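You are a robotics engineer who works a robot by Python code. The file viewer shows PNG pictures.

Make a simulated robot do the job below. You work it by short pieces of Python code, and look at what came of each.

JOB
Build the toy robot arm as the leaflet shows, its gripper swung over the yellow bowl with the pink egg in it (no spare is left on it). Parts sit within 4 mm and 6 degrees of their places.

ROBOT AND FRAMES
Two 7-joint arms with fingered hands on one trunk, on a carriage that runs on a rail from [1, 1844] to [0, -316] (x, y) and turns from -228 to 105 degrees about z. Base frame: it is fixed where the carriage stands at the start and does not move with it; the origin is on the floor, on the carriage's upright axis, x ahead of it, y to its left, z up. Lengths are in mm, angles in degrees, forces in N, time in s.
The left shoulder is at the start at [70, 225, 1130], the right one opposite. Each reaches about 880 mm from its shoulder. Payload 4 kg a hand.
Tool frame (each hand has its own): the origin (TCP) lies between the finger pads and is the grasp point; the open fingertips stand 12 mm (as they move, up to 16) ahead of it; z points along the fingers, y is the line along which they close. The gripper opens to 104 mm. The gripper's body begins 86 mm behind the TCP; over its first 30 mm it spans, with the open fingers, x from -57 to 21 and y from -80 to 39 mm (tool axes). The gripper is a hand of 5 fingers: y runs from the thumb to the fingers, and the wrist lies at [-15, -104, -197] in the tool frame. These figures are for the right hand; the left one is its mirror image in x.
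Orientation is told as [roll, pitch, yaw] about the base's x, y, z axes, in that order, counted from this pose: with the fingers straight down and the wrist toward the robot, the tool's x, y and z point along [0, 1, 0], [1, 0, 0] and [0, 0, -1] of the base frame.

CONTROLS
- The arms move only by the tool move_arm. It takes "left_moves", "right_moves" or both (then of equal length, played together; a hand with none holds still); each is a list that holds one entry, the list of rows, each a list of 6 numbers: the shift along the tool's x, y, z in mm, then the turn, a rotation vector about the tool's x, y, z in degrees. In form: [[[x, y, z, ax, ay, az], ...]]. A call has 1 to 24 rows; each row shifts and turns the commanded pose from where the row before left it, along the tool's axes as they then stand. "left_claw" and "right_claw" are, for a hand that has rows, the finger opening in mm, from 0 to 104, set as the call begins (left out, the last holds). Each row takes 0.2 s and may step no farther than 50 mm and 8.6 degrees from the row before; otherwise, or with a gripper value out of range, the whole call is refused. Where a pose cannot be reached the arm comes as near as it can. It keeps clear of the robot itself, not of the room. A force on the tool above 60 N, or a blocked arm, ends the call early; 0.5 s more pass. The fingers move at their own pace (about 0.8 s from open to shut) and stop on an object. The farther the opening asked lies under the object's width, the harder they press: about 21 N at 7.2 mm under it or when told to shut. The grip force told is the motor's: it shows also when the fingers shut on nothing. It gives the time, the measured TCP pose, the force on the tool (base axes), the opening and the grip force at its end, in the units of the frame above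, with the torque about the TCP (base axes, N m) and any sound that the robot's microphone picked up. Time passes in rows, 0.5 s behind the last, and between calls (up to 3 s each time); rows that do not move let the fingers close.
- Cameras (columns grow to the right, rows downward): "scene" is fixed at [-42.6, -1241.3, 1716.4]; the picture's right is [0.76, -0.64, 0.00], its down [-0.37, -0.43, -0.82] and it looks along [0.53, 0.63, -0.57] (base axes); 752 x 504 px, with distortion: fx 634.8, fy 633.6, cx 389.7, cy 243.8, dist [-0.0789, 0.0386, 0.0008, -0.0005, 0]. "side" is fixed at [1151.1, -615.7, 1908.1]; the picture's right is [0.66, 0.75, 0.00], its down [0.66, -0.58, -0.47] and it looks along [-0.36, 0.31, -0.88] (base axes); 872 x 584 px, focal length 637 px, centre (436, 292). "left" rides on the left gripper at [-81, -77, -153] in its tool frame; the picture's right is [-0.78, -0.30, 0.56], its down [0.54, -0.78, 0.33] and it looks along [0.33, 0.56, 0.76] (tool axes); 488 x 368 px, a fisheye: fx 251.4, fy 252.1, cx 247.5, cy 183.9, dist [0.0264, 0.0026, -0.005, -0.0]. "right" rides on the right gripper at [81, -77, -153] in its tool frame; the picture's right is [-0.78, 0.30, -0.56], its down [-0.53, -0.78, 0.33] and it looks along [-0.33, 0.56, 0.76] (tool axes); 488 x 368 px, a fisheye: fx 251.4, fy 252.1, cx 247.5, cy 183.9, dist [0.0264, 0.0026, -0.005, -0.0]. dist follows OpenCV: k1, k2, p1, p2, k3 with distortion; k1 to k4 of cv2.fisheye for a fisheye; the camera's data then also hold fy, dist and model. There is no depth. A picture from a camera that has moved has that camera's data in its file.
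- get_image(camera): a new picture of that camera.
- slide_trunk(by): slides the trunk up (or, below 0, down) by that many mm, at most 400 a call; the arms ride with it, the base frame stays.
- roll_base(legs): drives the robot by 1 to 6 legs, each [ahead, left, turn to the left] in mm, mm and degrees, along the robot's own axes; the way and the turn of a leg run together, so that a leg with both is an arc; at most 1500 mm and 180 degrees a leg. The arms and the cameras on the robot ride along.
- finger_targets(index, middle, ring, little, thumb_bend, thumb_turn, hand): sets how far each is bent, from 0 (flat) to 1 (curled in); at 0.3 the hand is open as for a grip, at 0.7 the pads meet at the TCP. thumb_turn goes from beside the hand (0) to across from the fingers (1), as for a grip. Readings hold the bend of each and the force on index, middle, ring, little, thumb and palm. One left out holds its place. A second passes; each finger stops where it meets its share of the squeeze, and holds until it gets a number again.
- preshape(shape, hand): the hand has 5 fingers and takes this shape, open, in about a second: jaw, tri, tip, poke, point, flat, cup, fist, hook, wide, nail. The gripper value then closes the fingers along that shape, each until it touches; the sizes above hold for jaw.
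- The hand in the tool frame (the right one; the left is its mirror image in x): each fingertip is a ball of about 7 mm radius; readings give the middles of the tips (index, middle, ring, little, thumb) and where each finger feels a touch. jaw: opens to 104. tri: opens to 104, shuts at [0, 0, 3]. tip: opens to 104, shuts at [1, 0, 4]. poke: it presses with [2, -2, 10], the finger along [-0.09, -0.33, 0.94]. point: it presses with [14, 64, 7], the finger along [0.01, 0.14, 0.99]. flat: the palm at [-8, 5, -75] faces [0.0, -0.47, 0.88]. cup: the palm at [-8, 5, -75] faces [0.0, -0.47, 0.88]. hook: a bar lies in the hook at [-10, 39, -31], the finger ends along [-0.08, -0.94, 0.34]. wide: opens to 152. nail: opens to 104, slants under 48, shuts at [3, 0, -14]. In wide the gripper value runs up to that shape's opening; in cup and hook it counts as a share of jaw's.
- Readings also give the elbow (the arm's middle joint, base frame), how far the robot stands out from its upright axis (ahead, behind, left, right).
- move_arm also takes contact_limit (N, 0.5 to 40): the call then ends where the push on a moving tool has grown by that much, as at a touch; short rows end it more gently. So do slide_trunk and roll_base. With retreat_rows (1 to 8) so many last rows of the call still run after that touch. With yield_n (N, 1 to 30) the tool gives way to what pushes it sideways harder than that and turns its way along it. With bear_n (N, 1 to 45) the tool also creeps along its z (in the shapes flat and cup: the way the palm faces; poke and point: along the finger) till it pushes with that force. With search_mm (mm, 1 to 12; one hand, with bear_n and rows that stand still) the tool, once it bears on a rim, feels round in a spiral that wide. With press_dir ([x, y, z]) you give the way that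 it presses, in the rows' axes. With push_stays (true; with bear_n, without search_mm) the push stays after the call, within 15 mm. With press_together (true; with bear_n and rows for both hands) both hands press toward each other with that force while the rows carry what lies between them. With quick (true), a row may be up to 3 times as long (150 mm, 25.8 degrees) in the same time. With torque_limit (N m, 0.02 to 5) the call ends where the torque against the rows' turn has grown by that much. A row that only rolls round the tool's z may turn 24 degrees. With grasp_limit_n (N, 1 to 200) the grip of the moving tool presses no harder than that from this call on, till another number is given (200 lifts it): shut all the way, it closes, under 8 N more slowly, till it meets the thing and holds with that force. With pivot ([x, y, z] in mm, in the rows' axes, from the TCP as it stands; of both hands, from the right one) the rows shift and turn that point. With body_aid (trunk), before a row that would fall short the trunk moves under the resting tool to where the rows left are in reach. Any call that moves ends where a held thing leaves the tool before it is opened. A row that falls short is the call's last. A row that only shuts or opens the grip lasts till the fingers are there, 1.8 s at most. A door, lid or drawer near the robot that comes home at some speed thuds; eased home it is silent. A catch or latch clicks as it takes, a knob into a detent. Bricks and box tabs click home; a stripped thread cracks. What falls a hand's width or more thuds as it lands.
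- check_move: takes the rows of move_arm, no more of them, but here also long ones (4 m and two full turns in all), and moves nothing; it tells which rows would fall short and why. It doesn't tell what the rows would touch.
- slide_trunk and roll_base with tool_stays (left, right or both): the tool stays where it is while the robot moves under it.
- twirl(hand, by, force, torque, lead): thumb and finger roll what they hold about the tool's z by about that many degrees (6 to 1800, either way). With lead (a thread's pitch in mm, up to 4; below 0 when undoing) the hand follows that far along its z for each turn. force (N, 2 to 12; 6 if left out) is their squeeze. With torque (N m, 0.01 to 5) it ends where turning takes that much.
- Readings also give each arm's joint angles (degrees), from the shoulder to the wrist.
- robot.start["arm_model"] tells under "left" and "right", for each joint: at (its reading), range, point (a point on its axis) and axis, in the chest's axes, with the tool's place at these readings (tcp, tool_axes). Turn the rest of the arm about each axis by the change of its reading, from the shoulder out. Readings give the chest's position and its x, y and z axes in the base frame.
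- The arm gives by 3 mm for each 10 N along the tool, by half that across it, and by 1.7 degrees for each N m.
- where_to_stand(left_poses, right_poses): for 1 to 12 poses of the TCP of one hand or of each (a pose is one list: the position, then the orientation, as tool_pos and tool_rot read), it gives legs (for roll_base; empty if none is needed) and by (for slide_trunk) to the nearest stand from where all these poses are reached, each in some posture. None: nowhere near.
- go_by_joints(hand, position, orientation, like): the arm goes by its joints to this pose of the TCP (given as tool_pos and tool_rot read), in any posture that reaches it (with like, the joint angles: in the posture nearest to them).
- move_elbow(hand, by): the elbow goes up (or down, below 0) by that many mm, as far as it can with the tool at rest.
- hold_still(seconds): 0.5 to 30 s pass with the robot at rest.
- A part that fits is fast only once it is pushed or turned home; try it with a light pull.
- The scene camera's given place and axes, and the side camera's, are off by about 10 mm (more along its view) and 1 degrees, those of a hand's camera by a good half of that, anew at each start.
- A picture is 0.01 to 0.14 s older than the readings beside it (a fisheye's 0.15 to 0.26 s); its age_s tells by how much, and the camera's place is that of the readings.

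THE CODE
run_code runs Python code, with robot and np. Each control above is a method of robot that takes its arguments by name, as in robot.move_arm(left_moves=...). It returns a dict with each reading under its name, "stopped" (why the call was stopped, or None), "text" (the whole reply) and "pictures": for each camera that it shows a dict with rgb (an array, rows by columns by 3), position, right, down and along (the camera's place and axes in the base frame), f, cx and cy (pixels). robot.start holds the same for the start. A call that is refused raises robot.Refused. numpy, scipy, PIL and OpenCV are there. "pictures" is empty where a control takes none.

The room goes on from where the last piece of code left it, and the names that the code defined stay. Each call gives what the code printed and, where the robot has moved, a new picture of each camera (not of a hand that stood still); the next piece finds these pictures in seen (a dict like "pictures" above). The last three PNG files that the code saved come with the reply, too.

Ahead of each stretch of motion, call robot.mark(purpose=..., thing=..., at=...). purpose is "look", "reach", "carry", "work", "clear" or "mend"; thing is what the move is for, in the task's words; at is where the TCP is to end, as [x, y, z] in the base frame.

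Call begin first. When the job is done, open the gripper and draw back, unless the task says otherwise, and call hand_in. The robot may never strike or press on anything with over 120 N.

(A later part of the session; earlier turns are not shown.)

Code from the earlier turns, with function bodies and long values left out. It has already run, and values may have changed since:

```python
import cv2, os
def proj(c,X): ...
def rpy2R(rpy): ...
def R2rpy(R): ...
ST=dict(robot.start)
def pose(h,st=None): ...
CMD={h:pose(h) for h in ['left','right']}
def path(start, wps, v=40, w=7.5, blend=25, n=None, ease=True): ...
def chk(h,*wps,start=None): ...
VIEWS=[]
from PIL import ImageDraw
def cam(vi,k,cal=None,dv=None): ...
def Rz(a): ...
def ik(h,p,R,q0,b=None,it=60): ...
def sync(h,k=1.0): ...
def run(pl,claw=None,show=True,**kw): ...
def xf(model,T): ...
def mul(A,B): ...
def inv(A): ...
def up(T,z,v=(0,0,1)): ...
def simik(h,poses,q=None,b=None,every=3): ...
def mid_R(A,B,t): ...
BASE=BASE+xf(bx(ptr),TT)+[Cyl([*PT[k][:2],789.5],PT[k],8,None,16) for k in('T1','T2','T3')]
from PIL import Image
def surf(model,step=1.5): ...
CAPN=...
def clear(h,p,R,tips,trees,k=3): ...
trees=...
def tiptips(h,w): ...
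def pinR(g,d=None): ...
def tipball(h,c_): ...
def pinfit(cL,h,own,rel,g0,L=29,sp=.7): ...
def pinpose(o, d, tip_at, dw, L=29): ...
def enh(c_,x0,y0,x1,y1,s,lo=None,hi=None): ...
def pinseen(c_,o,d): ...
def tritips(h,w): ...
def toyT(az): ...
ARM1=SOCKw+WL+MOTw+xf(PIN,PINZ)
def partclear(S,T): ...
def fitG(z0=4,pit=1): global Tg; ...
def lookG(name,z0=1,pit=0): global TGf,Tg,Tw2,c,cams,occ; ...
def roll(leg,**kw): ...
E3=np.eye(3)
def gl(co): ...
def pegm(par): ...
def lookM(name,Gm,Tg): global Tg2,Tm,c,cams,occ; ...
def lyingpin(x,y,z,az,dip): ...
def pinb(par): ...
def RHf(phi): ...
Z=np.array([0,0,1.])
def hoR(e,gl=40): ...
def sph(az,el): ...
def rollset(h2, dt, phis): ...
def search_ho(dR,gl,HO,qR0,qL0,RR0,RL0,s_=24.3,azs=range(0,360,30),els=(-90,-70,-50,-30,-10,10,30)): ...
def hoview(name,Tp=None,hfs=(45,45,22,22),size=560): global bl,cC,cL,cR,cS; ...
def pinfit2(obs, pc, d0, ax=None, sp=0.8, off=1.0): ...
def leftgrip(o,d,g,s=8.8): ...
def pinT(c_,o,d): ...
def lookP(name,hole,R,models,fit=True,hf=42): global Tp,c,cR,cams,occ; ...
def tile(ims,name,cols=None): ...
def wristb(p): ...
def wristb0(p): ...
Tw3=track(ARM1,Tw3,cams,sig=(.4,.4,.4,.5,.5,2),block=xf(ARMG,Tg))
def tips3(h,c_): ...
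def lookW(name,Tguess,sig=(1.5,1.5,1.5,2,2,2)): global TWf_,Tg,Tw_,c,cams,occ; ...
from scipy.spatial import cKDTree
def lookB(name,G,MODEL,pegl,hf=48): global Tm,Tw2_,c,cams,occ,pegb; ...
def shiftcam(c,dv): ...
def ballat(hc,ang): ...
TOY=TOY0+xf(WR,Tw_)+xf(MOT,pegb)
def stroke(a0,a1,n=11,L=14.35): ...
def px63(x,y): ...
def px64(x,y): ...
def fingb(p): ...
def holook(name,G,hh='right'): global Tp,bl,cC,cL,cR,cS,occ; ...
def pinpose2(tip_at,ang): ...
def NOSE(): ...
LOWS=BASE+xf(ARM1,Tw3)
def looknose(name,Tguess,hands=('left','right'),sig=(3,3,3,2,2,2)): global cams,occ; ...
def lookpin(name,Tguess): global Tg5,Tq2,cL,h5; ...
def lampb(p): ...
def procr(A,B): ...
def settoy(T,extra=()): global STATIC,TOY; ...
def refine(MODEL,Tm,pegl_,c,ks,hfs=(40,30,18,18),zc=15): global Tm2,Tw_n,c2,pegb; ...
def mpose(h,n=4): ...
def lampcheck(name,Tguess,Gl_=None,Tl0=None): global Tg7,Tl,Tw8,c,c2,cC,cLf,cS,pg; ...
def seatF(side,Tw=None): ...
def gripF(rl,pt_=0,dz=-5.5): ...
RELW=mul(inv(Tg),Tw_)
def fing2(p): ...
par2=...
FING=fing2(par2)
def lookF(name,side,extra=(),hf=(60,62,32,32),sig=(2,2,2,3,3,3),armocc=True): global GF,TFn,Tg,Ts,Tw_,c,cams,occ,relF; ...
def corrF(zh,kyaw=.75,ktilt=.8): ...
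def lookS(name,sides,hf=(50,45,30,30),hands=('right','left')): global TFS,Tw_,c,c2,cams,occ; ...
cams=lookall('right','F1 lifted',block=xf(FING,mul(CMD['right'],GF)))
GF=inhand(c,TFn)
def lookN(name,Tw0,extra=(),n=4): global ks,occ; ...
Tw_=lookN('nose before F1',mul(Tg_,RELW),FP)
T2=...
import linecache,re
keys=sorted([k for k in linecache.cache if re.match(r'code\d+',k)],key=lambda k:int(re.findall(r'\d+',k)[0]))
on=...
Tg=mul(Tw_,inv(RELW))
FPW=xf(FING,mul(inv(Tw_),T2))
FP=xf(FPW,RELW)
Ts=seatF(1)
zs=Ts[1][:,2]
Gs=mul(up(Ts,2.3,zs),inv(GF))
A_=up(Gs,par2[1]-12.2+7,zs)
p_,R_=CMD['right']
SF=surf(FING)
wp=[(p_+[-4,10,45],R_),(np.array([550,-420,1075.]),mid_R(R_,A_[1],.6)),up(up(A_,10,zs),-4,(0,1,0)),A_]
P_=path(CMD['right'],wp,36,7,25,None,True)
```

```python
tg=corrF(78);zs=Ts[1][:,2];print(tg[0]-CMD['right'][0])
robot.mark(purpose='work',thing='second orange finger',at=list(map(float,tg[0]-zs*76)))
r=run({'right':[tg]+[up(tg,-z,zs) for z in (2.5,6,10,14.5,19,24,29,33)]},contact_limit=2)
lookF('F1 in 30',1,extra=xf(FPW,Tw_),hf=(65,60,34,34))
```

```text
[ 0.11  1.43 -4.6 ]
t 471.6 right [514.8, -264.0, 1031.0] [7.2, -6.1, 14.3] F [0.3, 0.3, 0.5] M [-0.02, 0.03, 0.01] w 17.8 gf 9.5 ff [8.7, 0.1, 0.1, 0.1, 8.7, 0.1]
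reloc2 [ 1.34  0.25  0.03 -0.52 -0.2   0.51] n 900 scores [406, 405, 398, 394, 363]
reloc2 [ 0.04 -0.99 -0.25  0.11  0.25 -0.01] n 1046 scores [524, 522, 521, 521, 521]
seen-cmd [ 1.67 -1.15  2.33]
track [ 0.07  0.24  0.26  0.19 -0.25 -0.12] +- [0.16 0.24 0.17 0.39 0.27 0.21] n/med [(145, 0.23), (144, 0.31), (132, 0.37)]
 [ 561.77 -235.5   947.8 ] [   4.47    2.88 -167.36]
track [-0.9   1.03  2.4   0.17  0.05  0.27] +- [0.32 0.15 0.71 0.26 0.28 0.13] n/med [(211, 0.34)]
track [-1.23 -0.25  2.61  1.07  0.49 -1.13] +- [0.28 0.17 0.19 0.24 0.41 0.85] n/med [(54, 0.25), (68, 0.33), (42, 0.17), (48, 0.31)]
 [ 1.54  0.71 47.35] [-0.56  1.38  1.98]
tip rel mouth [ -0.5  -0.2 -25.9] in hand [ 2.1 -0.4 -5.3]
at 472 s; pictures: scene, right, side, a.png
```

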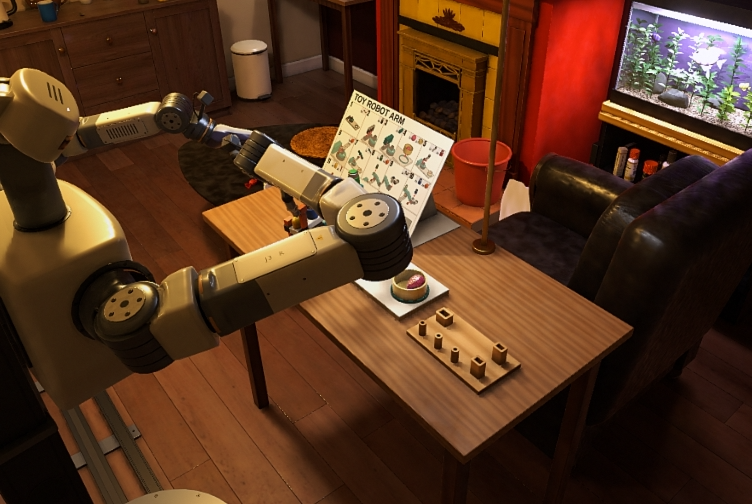

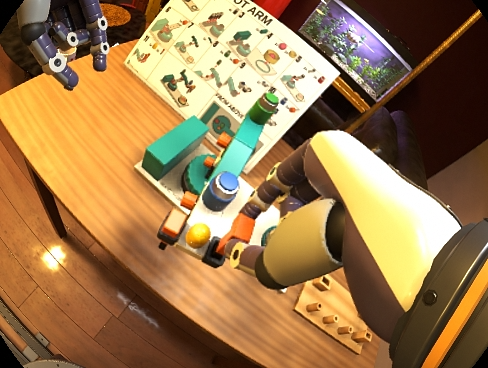

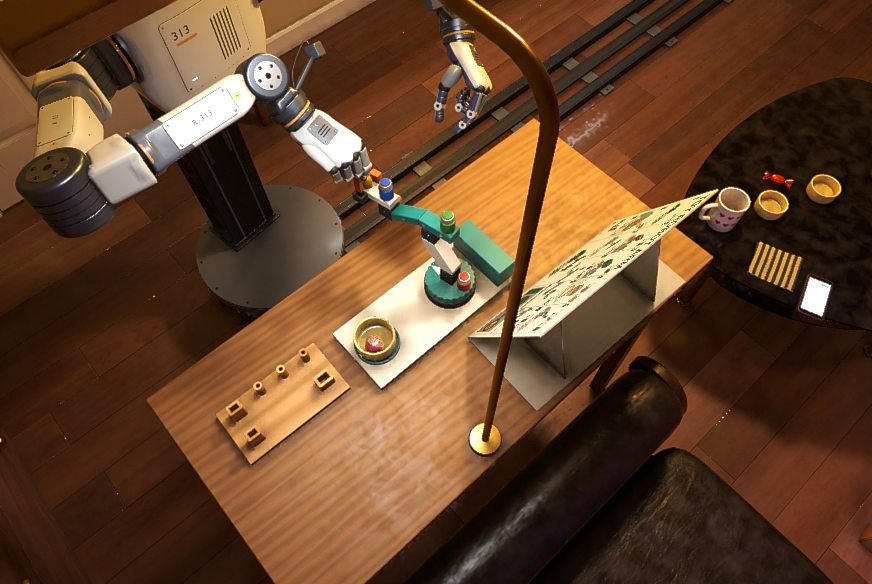

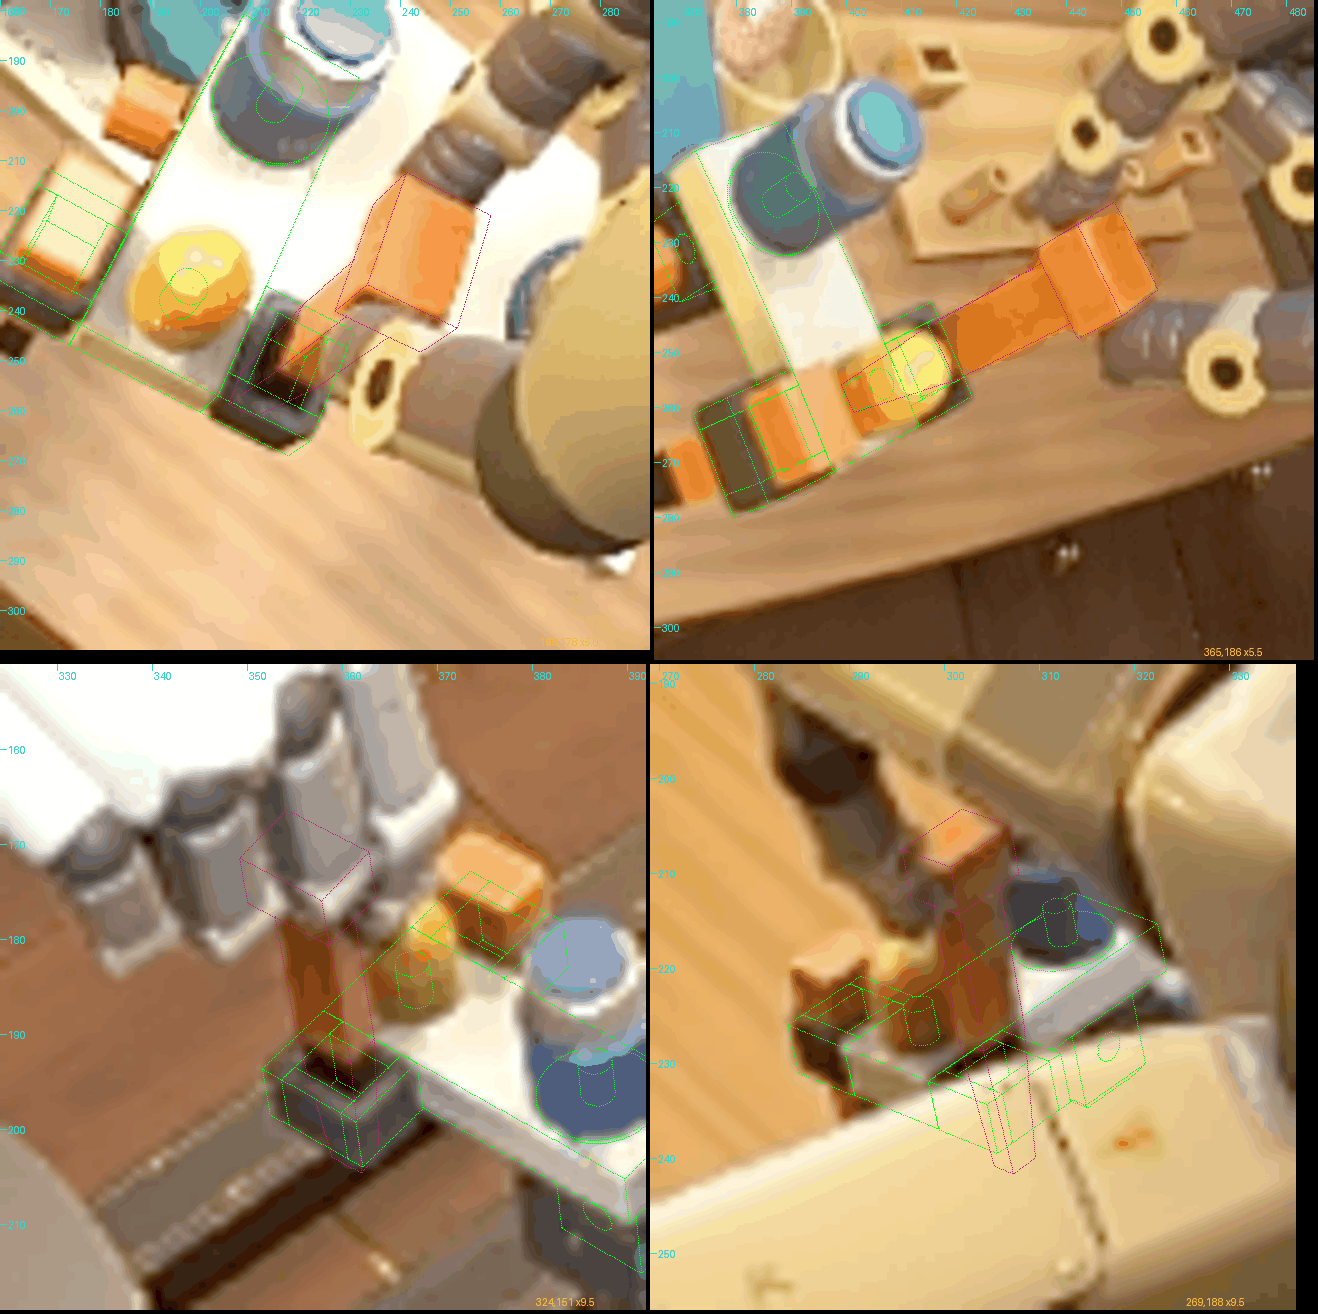

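```python
tg=corrF(44,kyaw=.3,ktilt=.6);zs=Ts[1][:,2];print(tg[0]-CMD['right'][0])
r=run({'right':[tg]+[up(tg,-z,zs) for z in (4,8.5,13,18,23,28,32.5,36,38.5,40.5,42,43.3,44.5)]},contact_limit=3)
print(r.get('heard'),r.get('right_touch'))
lookF('F1 seated',1,extra=xf(FPW,Tw_),hf=(55,55,32,32))
```

```text
[-0.39  0.56 -3.41]
t 474.7 right [516.6, -264.8, 985.3] [6.4, -6.6, 13.8] F [-1.0, -0.4, 1.3] M [0.01, 0.0, 0.0] w 17.9 gf 9.8 ff [8.6, 0.0, 0.1, 0.0, 9.5, 0.0]
None [[0.7, 9.5, 3.0], None, None, None, [0.7, -9.3, 2.7]]
reloc2 [ 2.04 -1.35 -0.24 -0.65 -0.14  0.58] n 825 scores [333, 314, 300, 286, 275]
reloc2 [ 0.54 -1.15 -0.15  0.08  0.36  0.08] n 980 scores [456, 455, 455, 455, 455]
seen-cmd [ 1.38 -1.27  3.97]
track [ 0.1   0.21  0.11  0.11 -0.14 -0.21] +- [0.2  0.29 0.2  0.48 0.32 0.27] n/med [(133, 0.16), (69, 0.25), (57, 0.57)]
 [ 561.88 -235.29  947.91] [   4.39    3.04 -167.58]
track [-1.21  1.    2.63  0.22  0.02  0.45] +- [0.27 0.14 0.51 0.26 0.28 0.12] n/med [(204, 0.37)]
track [-1.84  0.57  2.93  1.05 -0.07  1.25] +- [0.26 0.13 0.25 0.18 0.3  0.9 ] n/med [(58, 0.23), (15, 0.4), (44, 0.31), (20, 0.27)]
 [0.05 0.   1.37] [0.51 0.29 4.17]
tip rel mouth [ -0.4   0.7 -71.9] in hand [ 3.1 -0.7 -5.6]
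at 475 s; pictures: scene, right, side, a.png
```

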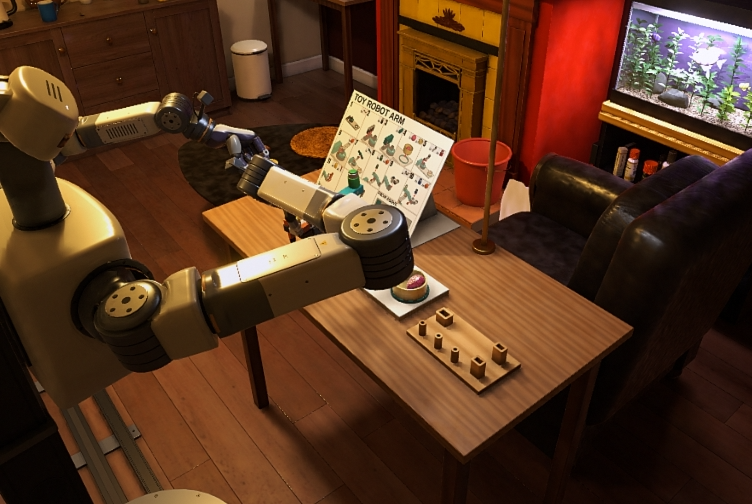

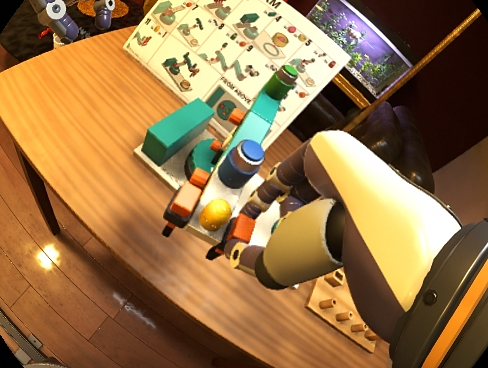

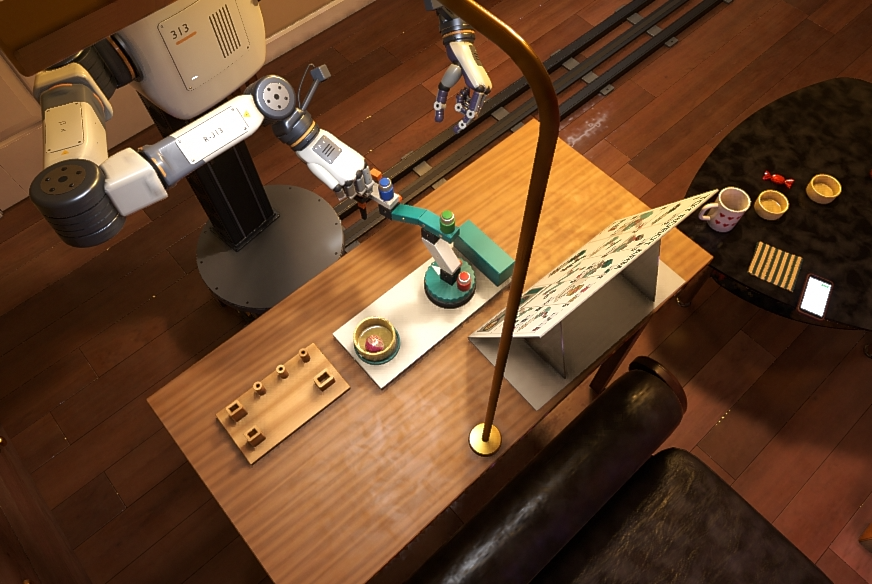

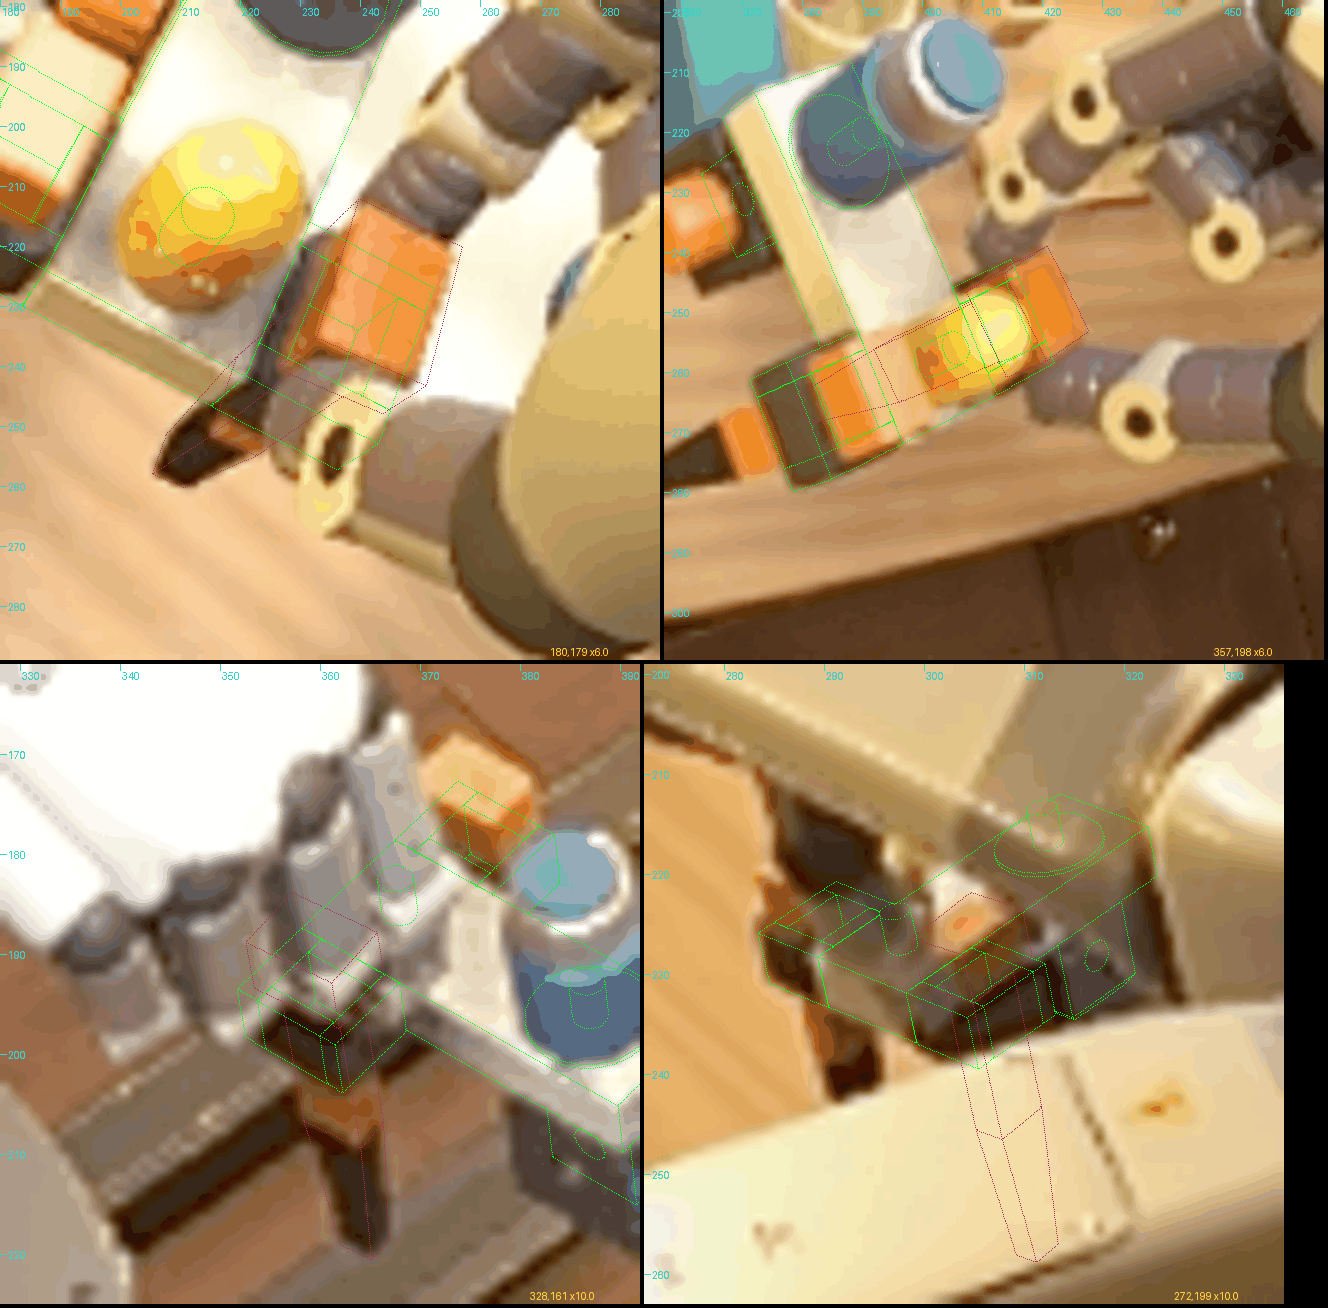

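```python
def rectify(c,T,z,x0,x1,y0,y1,s=12,gamma=.7,grid=True):
    # picture of the plane z (in frame T); columns: -y, rows: +x
    xs=np.arange(x0,x1,1/s);ys=np.arange(y1,y0,-1/s)
    Xg,Yg=np.meshgrid(xs,ys,indexing='ij');W=np.c_[Xg.ravel(),Yg.ravel(),np.full(Xg.size,z)]@T[1].T+T[0]
    uv=proj(c,W).reshape(Xg.shape+(2,)).astype('float32')-.5
    rgb=(255*(c['rgb']/255.)**gamma).astype('uint8');im=Image.fromarray(cv2.remap(rgb,uv[...,0],uv[...,1],cv2.INTER_CUBIC)[:,::-1].copy());d=ImageDraw.Draw(im)
    if grid:
        for y in np.arange(np.ceil(y0/5)*5,y1,5):
            u=(y-y0)*s
            for v in range(0,im.height,8): d.point((u,v),fill=(0,255,255))
            d.text((u+2,2),'%d'%y,fill=(0,255,255))
        for x in np.arange(np.ceil(x0/5)*5,x1,5):
            v=(x-x0)*s
            for u in range(0,im.width,8): d.point((u,v),fill=(0,255,255))
            d.text((2,v+2),'%d'%x,fill=(0,255,255))
    return im
import cv2
tile([rectify(cams[0],Tw_,41.5,25,70,-40,40),rectify(cams[0],Tw_,27.7,25,70,-40,40)],'a.png',1)
```

```text
at 475 s; pictures: a.png
```

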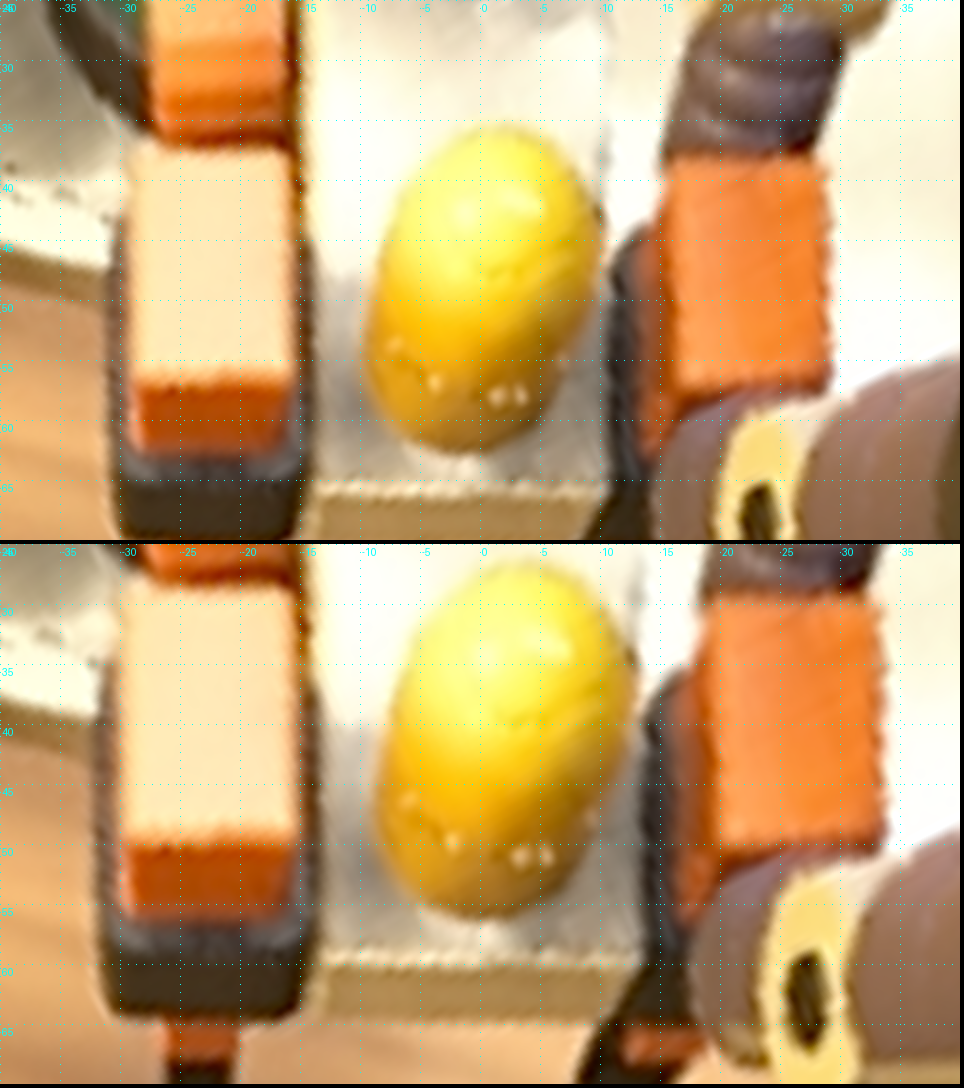

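```python
Rd=Ts[1]@Rz(-1.5)@Ts[1].T
p_,R_=CMD['right'];tg=(p_,Rd@R_)
r=run({'right':[tg]*7},bear_n=7,press_dir=list(map(float,tg[1].T@-zs)))
print(r.get('heard'),r.get('right_mean force'),r.get('right_touch'))
lookF('F1 pressed',1,extra=xf(FPW,Tw_),hf=(55,55,32,32))
tile([rectify(cams[0],Tw_,41.5,25,70,-40,40),rectify(cams[0],Tw_,27.7,25,70,-40,40)],'b.png',1)
```

```text
t 476.3 right [516.6, -266.2, 981.4] [6.5, -6.9, 12.1] F [-1.1, -1.5, 6.9] M [0.02, 0.0, 0.04] w 18.1 gf 10.1 ff [8.9, 0.0, 0.1, 0.0, 10.6, 0.0]
None [-1.89, -1.11, 5.47] [[0.3, 8.9, 3.0], None, None, None, [0.3, -10.9, 2.8]]
reloc2 [ 2.61 -0.68  0.85 -0.71  0.01  0.46] n 842 scores [310, 296, 292, 291, 263]
reloc2 [ 1.87 -1.23  0.02 -0.01  0.52  0.09] n 980 scores [413, 412, 412, 410, 406]
seen-cmd [ 2.33 -0.64  1.59]
track [-0.15 -0.1  -0.46  0.77 -0.07 -0.38] +- [0.21 0.29 0.2  0.48 0.32 0.27] n/med [(134, 0.19), (68, 0.27), (52, 0.45)]
 [ 561.72 -235.38  947.45] [   3.65    3.27 -167.99]
track [-0.83  1.5   2.12  0.44  0.15  0.38] +- [0.28 0.14 0.49 0.26 0.26 0.12] n/med [(183, 0.39)]
track [ 1.14  0.62  1.56 -1.25 -0.14  5.15] +- [0.44 0.23 0.38 0.29 0.62 1.18] n/med [(22, 0.42), (8, 0.29), (33, 0.51), (22, 0.48)]
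 [ 0.66  2.91 -0.99] [-0.1  -2.48  6.77]
tip rel mouth [  4.3   3.2 -74.2] in hand [ 2.2  2.  -4. ]
at 476 s; pictures: scene, side, a.png, b.png
```

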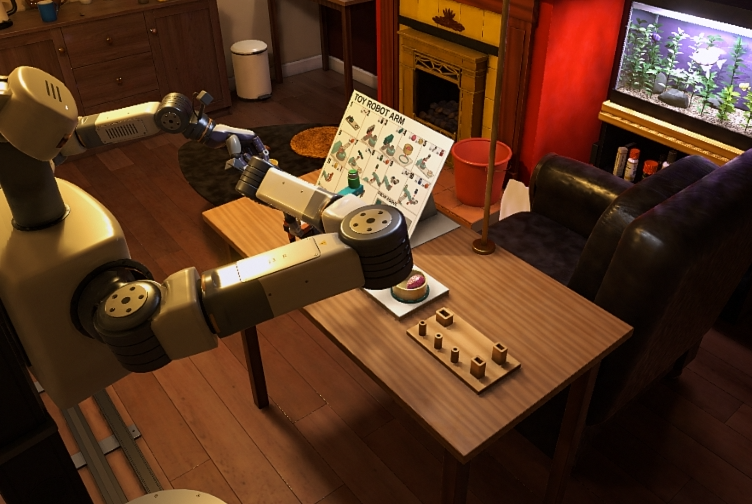

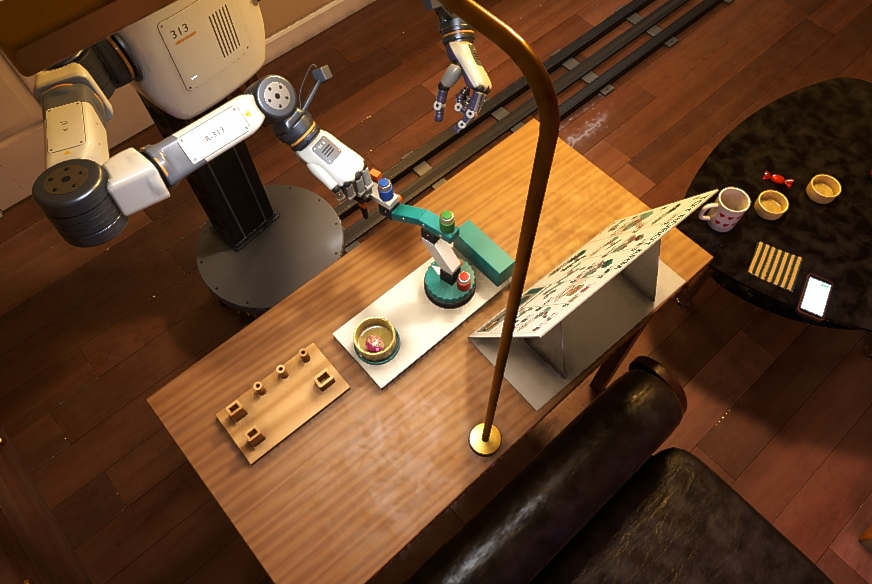

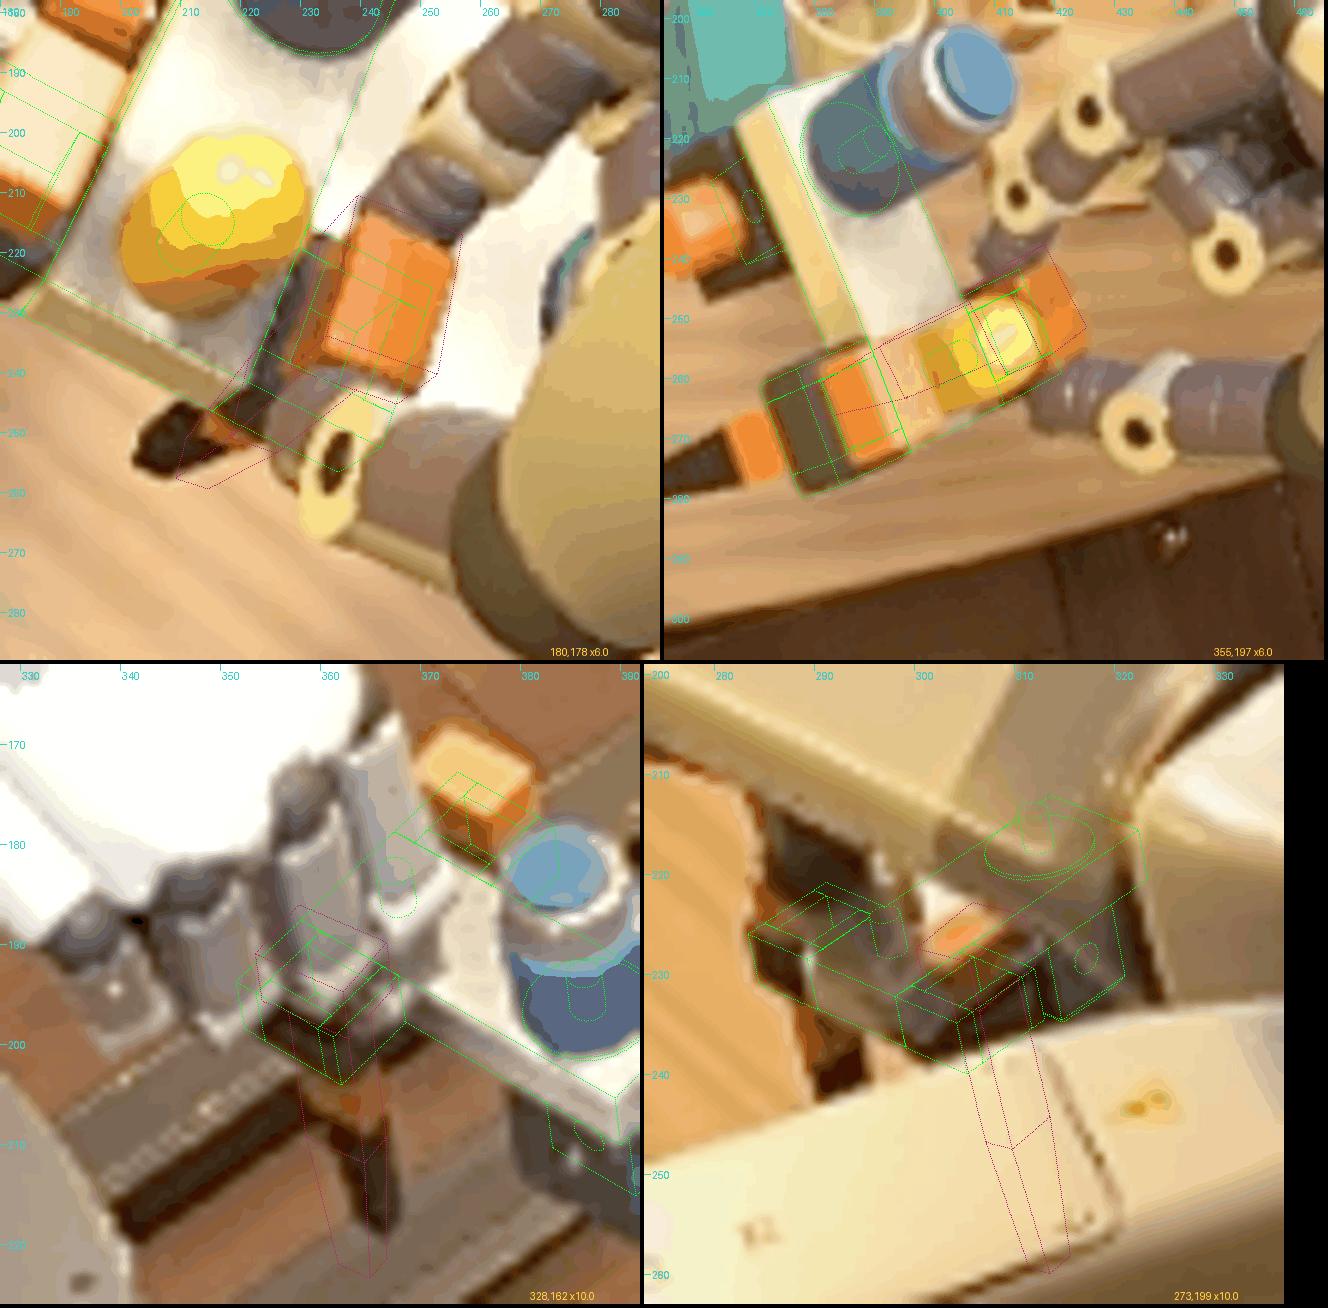

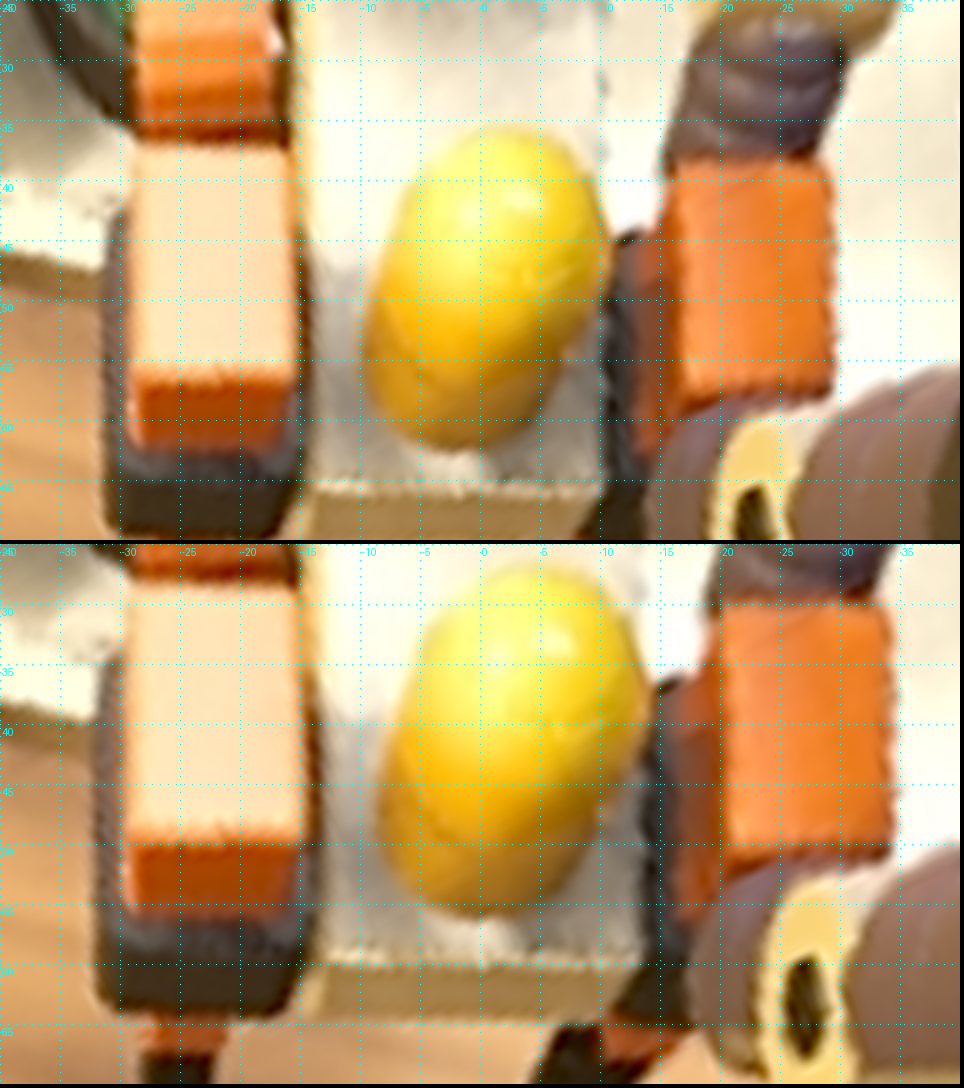

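```python
FPW=xf(FING,up(seatF(-1,(np.zeros(3),E3)),1.6))+xf(FING,up(seatF(1,(np.zeros(3),E3)),1.6));FP=xf(FPW,RELW)
Tg=mul(Tw_,inv(RELW));settoy(Tg,FP)
p_,R_=CMD['right'];print(p_)
PARKR=(np.array([405,-410,1040.]),rpy2R([0,-20,3]))
b0=p_+[.3,0,-3]
wp=[(b0+[-2,-3,42],R_),(b0+[-35,-45,55],mid_R(R_,PARKR[1],.25)),PARKR]
P_=path((b0+Z*5,R_),wp,30,7,20,None,True);print(len(P_))
for q in P_: print(q[0].round(),clear('right',q[0],q[1],tiptips('right',26),{'toy':trees['toy']},1))
simik('right',P_,every=3)
print(CAPN); print(Tw3,len(LOWS),len(BASE),len(ARM1))
for B in ARM1: print('A',B.V.min(0).round(1),B.V.max(0).round(1),len(B.V))
for B in BASE: print('B',B.V.min(0).round(1),B.V.max(0).round(1),len(B.V))
```

```text
[ 516.6 -266.2  981.4]
9
[ 516. -268. 1000.] {'toy': [(5.9, 'idxD')]}
[ 510. -276. 1020.] {'toy': [(22.6, 'idxD')]}
[ 495. -295. 1028.] {'toy': [(35.6, 'idxD')]}
[ 478. -316. 1033.] {'toy': [(52.4, 'idxD')]}
[ 461. -337. 1035.] {'toy': [(73.7, 'idxD')]}
[ 445. -359. 1037.] {'toy': [(97.7, 'idxD')]}
[ 428. -380. 1038.] {'toy': [(123.2, 'idxD')]}
[ 412. -401. 1039.] {'toy': [(149.4, 'idxD')]}
[ 405. -410. 1040.] {'toy': [(159.7, 'idxM')]}
[ 516. -268. 1000.] [103.  31. -95. 120.  56. -77.  92.] e 0 elbow [ 410. -650. 1200.] wrist [ 400. -331. 1180.]
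[ 478. -316. 1033.] [110.  38. -95. 132.  59. -83.  97.] e 0 elbow [ 385. -686. 1231.] wrist [ 346. -369. 1206.]
[ 428. -380. 1038.] [ 124.   43. -105.  143.   58.  -89.  110.] e 39 elbow [ 345. -716. 1277.] wrist [ 301. -406. 1208.]
[ 412. -401. 1039.] [ 128.   45. -108.  143.   59.  -91.  113.] e 77 elbow [ 329. -730. 1286.] wrist [ 303. -417. 1217.]
[ 405. -410. 1040.] [ 130.   46. -109.  143.   59.  -92.  114.] e 93 elbow [ 321. -736. 1288.] wrist [ 305. -423. 1222.]
['idxP', 'idxM', 'idxD', 'midP', 'midM', 'midD', 'ringP', 'ringM', 'ringD', 'litP', 'litM', 'litD', 'th0', 'th1', 'th2', 'thD', 'palm1', 'palm2', 'palm3', 'wrist']
(array([ 700.41, -207.28,  856.22]), array([[-0.98,  0.19, -0.01],
       [-0.19, -0.98,  0.  ],
       [-0.01,  0.  ,  1.  ]])) 28 6 22
A [-14.8 -13.5 -24.8] [14.8 13.5  8.9] 8
A [-14.8   6.3   8.9] [14.8 10.3 11.8] 8
A [-14.8 -10.3   8.9] [14.8 -6.3 11.8] 8
A [-14.8  -6.3   8.9] [-10.8   6.3  11.8] 8
A [10.8 -6.3  8.9] [14.8  6.3 11.8] 8
A [ -2.8 -13.7  -2.9] [ 2.8 13.7  2.7] 24
A [-14.8 -13.5  15.2] [54.8 13.5 83.2] 12
A [-10.   -5.9 -10.5] [10.   5.9 15.2] 8
A [-10.   -5.9 -13. ] [ 10.    5.9 -10.5] 8
A [-3.6 -6.1 -3.6] [3.6 6.1 3.6] 24
A [ 25.2 -13.5  83.2] [ 54.8  13.5 109.2] 8
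A [ 25.2   6.3 109.2] [ 54.8  10.3 112.1] 8
A [ 25.2 -10.3 109.2] [ 54.8  -6.3 112.1] 8
A [ 25.2  -6.3 109.2] [ 29.2   6.3 112.1] 8
A [ 50.8  -6.3 109.2] [ 54.8   6.3 112.1] 8
A [ 36.4 -13.7  96.4] [ 43.6  13.7 103.6] 24
A [-46.3 -13.  -24.8] [-20.3  13.   -0.8] 48
A [-44.7 -11.4  -0.8] [-21.9  11.4   9.7] 48
A [-42.3  -9.    9.7] [-24.3   9.   12.7] 48
A [ -8.1 -25.8  -8.1] [  8.1 -13.5   8.1] 48
A [ -2.9 -13.5  -2.9] [ 2.9 13.   2.9] 48
A [-2.9 13.  -2.9] [ 2.9 15.5  2.9] 48
B [ 625.4 -446.9  781.7] [776.1 -86.3 795.5] 8
B [ 634.5 -137.6  794.1] [766.7 -95.2 849.7] 8
B [ 609.  -705.8  779.6] [ 732.3 -484.6  789.7] 8
B [ 624.2 -521.9  789.5] [ 640.2 -505.9  822.5] 32
B [ 623.4 -572.2  789.5] [ 639.4 -556.2  822.4] 32
B [ 622.4 -622.1  789.5] [ 638.4 -606.1  822.5] 32
at 476 s; pictures: none, as the robot has not moved
```

```python
def segd(a,b,p,q):
    A=a+np.linspace(0,1,40)[:,None]*(b-a);B=p+np.linspace(0,1,200)[:,None]*(q-p);return np.min(np.linalg.norm(A[:,None]-B[None],axis=2))
cs=cam(len(VIEWS)-1,'scene')['position']
for pos,rp in (([470,-470,1000],[0,-10,12]),([450,-430,960],[0,-10,12]),([440,-400,930],[0,-15,12]),([430,-380,960],[0,-5,10]),([420,-340,1000],[0,-7,10]),([420,-330,950],[0,-7,10]),([480,-520,1000],[0,-10,25]),([440,-420,990],[0,0,12])):
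    T=(np.array(pos,float),rpy2R(rp));q=np.array(ST['right_joint angles'])
    for pq in path((b0+Z*5,R_),[(b0+[-2,-3,42],R_),T],30,7,20,None,True): q,e,pts=ik('right',*pq,q,None,it=25)
    oc=[round(min(segd(pts[1],pts[3],cs,np.array(t,float)),segd(pts[3],pts[5],cs,np.array(t,float)))) for t in ((700,-390,960),(700,-390,820),(700,-207,835),(700,-250,960))]
    print(pos,rp,q.round(),'e',round(e),'elbow',pts[3].round(),'occl',oc)
```

```text
[470, -470, 1000] [0, -10, 12] [ 97.  71. -87. 143.  55. -77.  72.] e 3 elbow [ 267. -824. 1151.] occl [149, 107, 86, 127]
[450, -430, 960] [0, -10, 12] [ 93.  62. -93. 143.  44. -82.  84.] e 28 elbow [ 312. -794. 1144.] occl [145, 92, 91, 141]
[440, -400, 930] [0, -15, 12] [ 87.  54. -99. 143.  28. -88.  94.] e 45 elbow [ 346. -763. 1121.] occl [150, 86, 105, 160]
[430, -380, 960] [0, -5, 10] [ 105.   46. -102.  143.   53.  -86.   99.] e 5 elbow [ 368. -728. 1196.] occl [75, 30, 40, 92]
[420, -340, 1000] [0, -7, 10] [ 117.   36. -103.  142.   62.  -85.  106.] e 0 elbow [ 378. -677. 1260.] occl [56, 94, 17, 25]
[420, -330, 950] [0, -7, 10] [ 108.   32. -107.  141.   52.  -88.  111.] e 0 elbow [ 402. -657. 1220.] occl [50, 82, 4, 42]
[480, -520, 1000] [0, -10, 25] [ 88.  85. -78. 138.  68. -59.  42.] e 0 elbow [ 188. -858. 1137.] occl [126, 112, 53, 93]
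[440, -420, 990] [0, 0, 12] [107.  57. -95. 141.  66. -82.  82.] e 0 elbow [ 325. -776. 1192.] occl [106, 54, 55, 103]
at 476 s; pictures: none, as the robot has not moved
```

```python
PARKR=(np.array([488,-490,1010.]),rpy2R([0,-6,22]))
CT=np.array([700.4,-207.1,832.])
def swung(T,a): return (CT+Rz(a)@(T[0]-CT),Rz(a)@T[1])
STOY=surf(TOY)
wp=[(b0+[-1,-3,42],R_),(b0+[-14,-60,50],mid_R(R_,PARKR[1],.3)),PARKR]
P_=path((b0+Z*6,R_),wp,30,7,20,None,True)
q=simik('right',P_,every=3)
print([clear('right',*q_,tiptips('right',26),{'toy':trees['toy']},1)['toy'][0][0] for q_ in P_])
print([clear('right',*PARKR,tiptips('right',26),{'toy':cKDTree((STOY-CT)@Rz(a).T+CT)},1)['toy'][0] for a in (0,20,40,60,80)])
assert q[3]<141
robot.mark(purpose='clear',thing='second orange finger',at=list(map(float,PARKR[0])))
CMD['right']=(b0,R_)
r=run({'right':[(b0+Z*2,R_),(b0+Z*4,R_),(b0+Z*6,R_)]+P_},{'right':26})
sync('right')
```

```text
[ 516. -268. 1002.] [103.  31. -95. 120.  57. -77.  92.] e 0 elbow [ 409. -651. 1201.] wrist [ 400. -331. 1182.]
[ 502. -335. 1027.] [106.  44. -93. 128.  62. -76.  82.] e 0 elbow [ 372. -718. 1207.] wrist [ 388. -398. 1209.]
[ 494. -421. 1018.] [105.  61. -92. 134.  65. -72.  67.] e 0 elbow [ 308. -794. 1180.] wrist [ 383. -483. 1202.]
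[ 488. -490. 1010.] [102.  75. -90. 135.  69. -67.  51.] e 0 elbow [ 241. -838. 1157.] wrist [ 378. -551. 1195.]
[7.1, 23.7, 38.9, 59.5, 82.4, 107.8, 132.5, 158.1, 184.1, 194.1]
[(194.1, 'idxP'), (137.9, 'idxM'), (120.3, 'idxM'), (123.1, 'idxM'), (165.8, 'idxP')]
t 479.3 right [487.4, -493.1, 1012.5] [0.0, -5.9, 22.0] F [-0.3, -0.1, -0.4] M [0.01, 0.02, -0.02] w 28.7 gf 0.0 ff [0.0, 0.1, 0.0, 0.0, 0.0, 0.0]
sync right measured-cmd [-0.72 -2.82  2.44] [-0.1   0.1  -0.01]
at 479 s; pictures: scene, right, side
```

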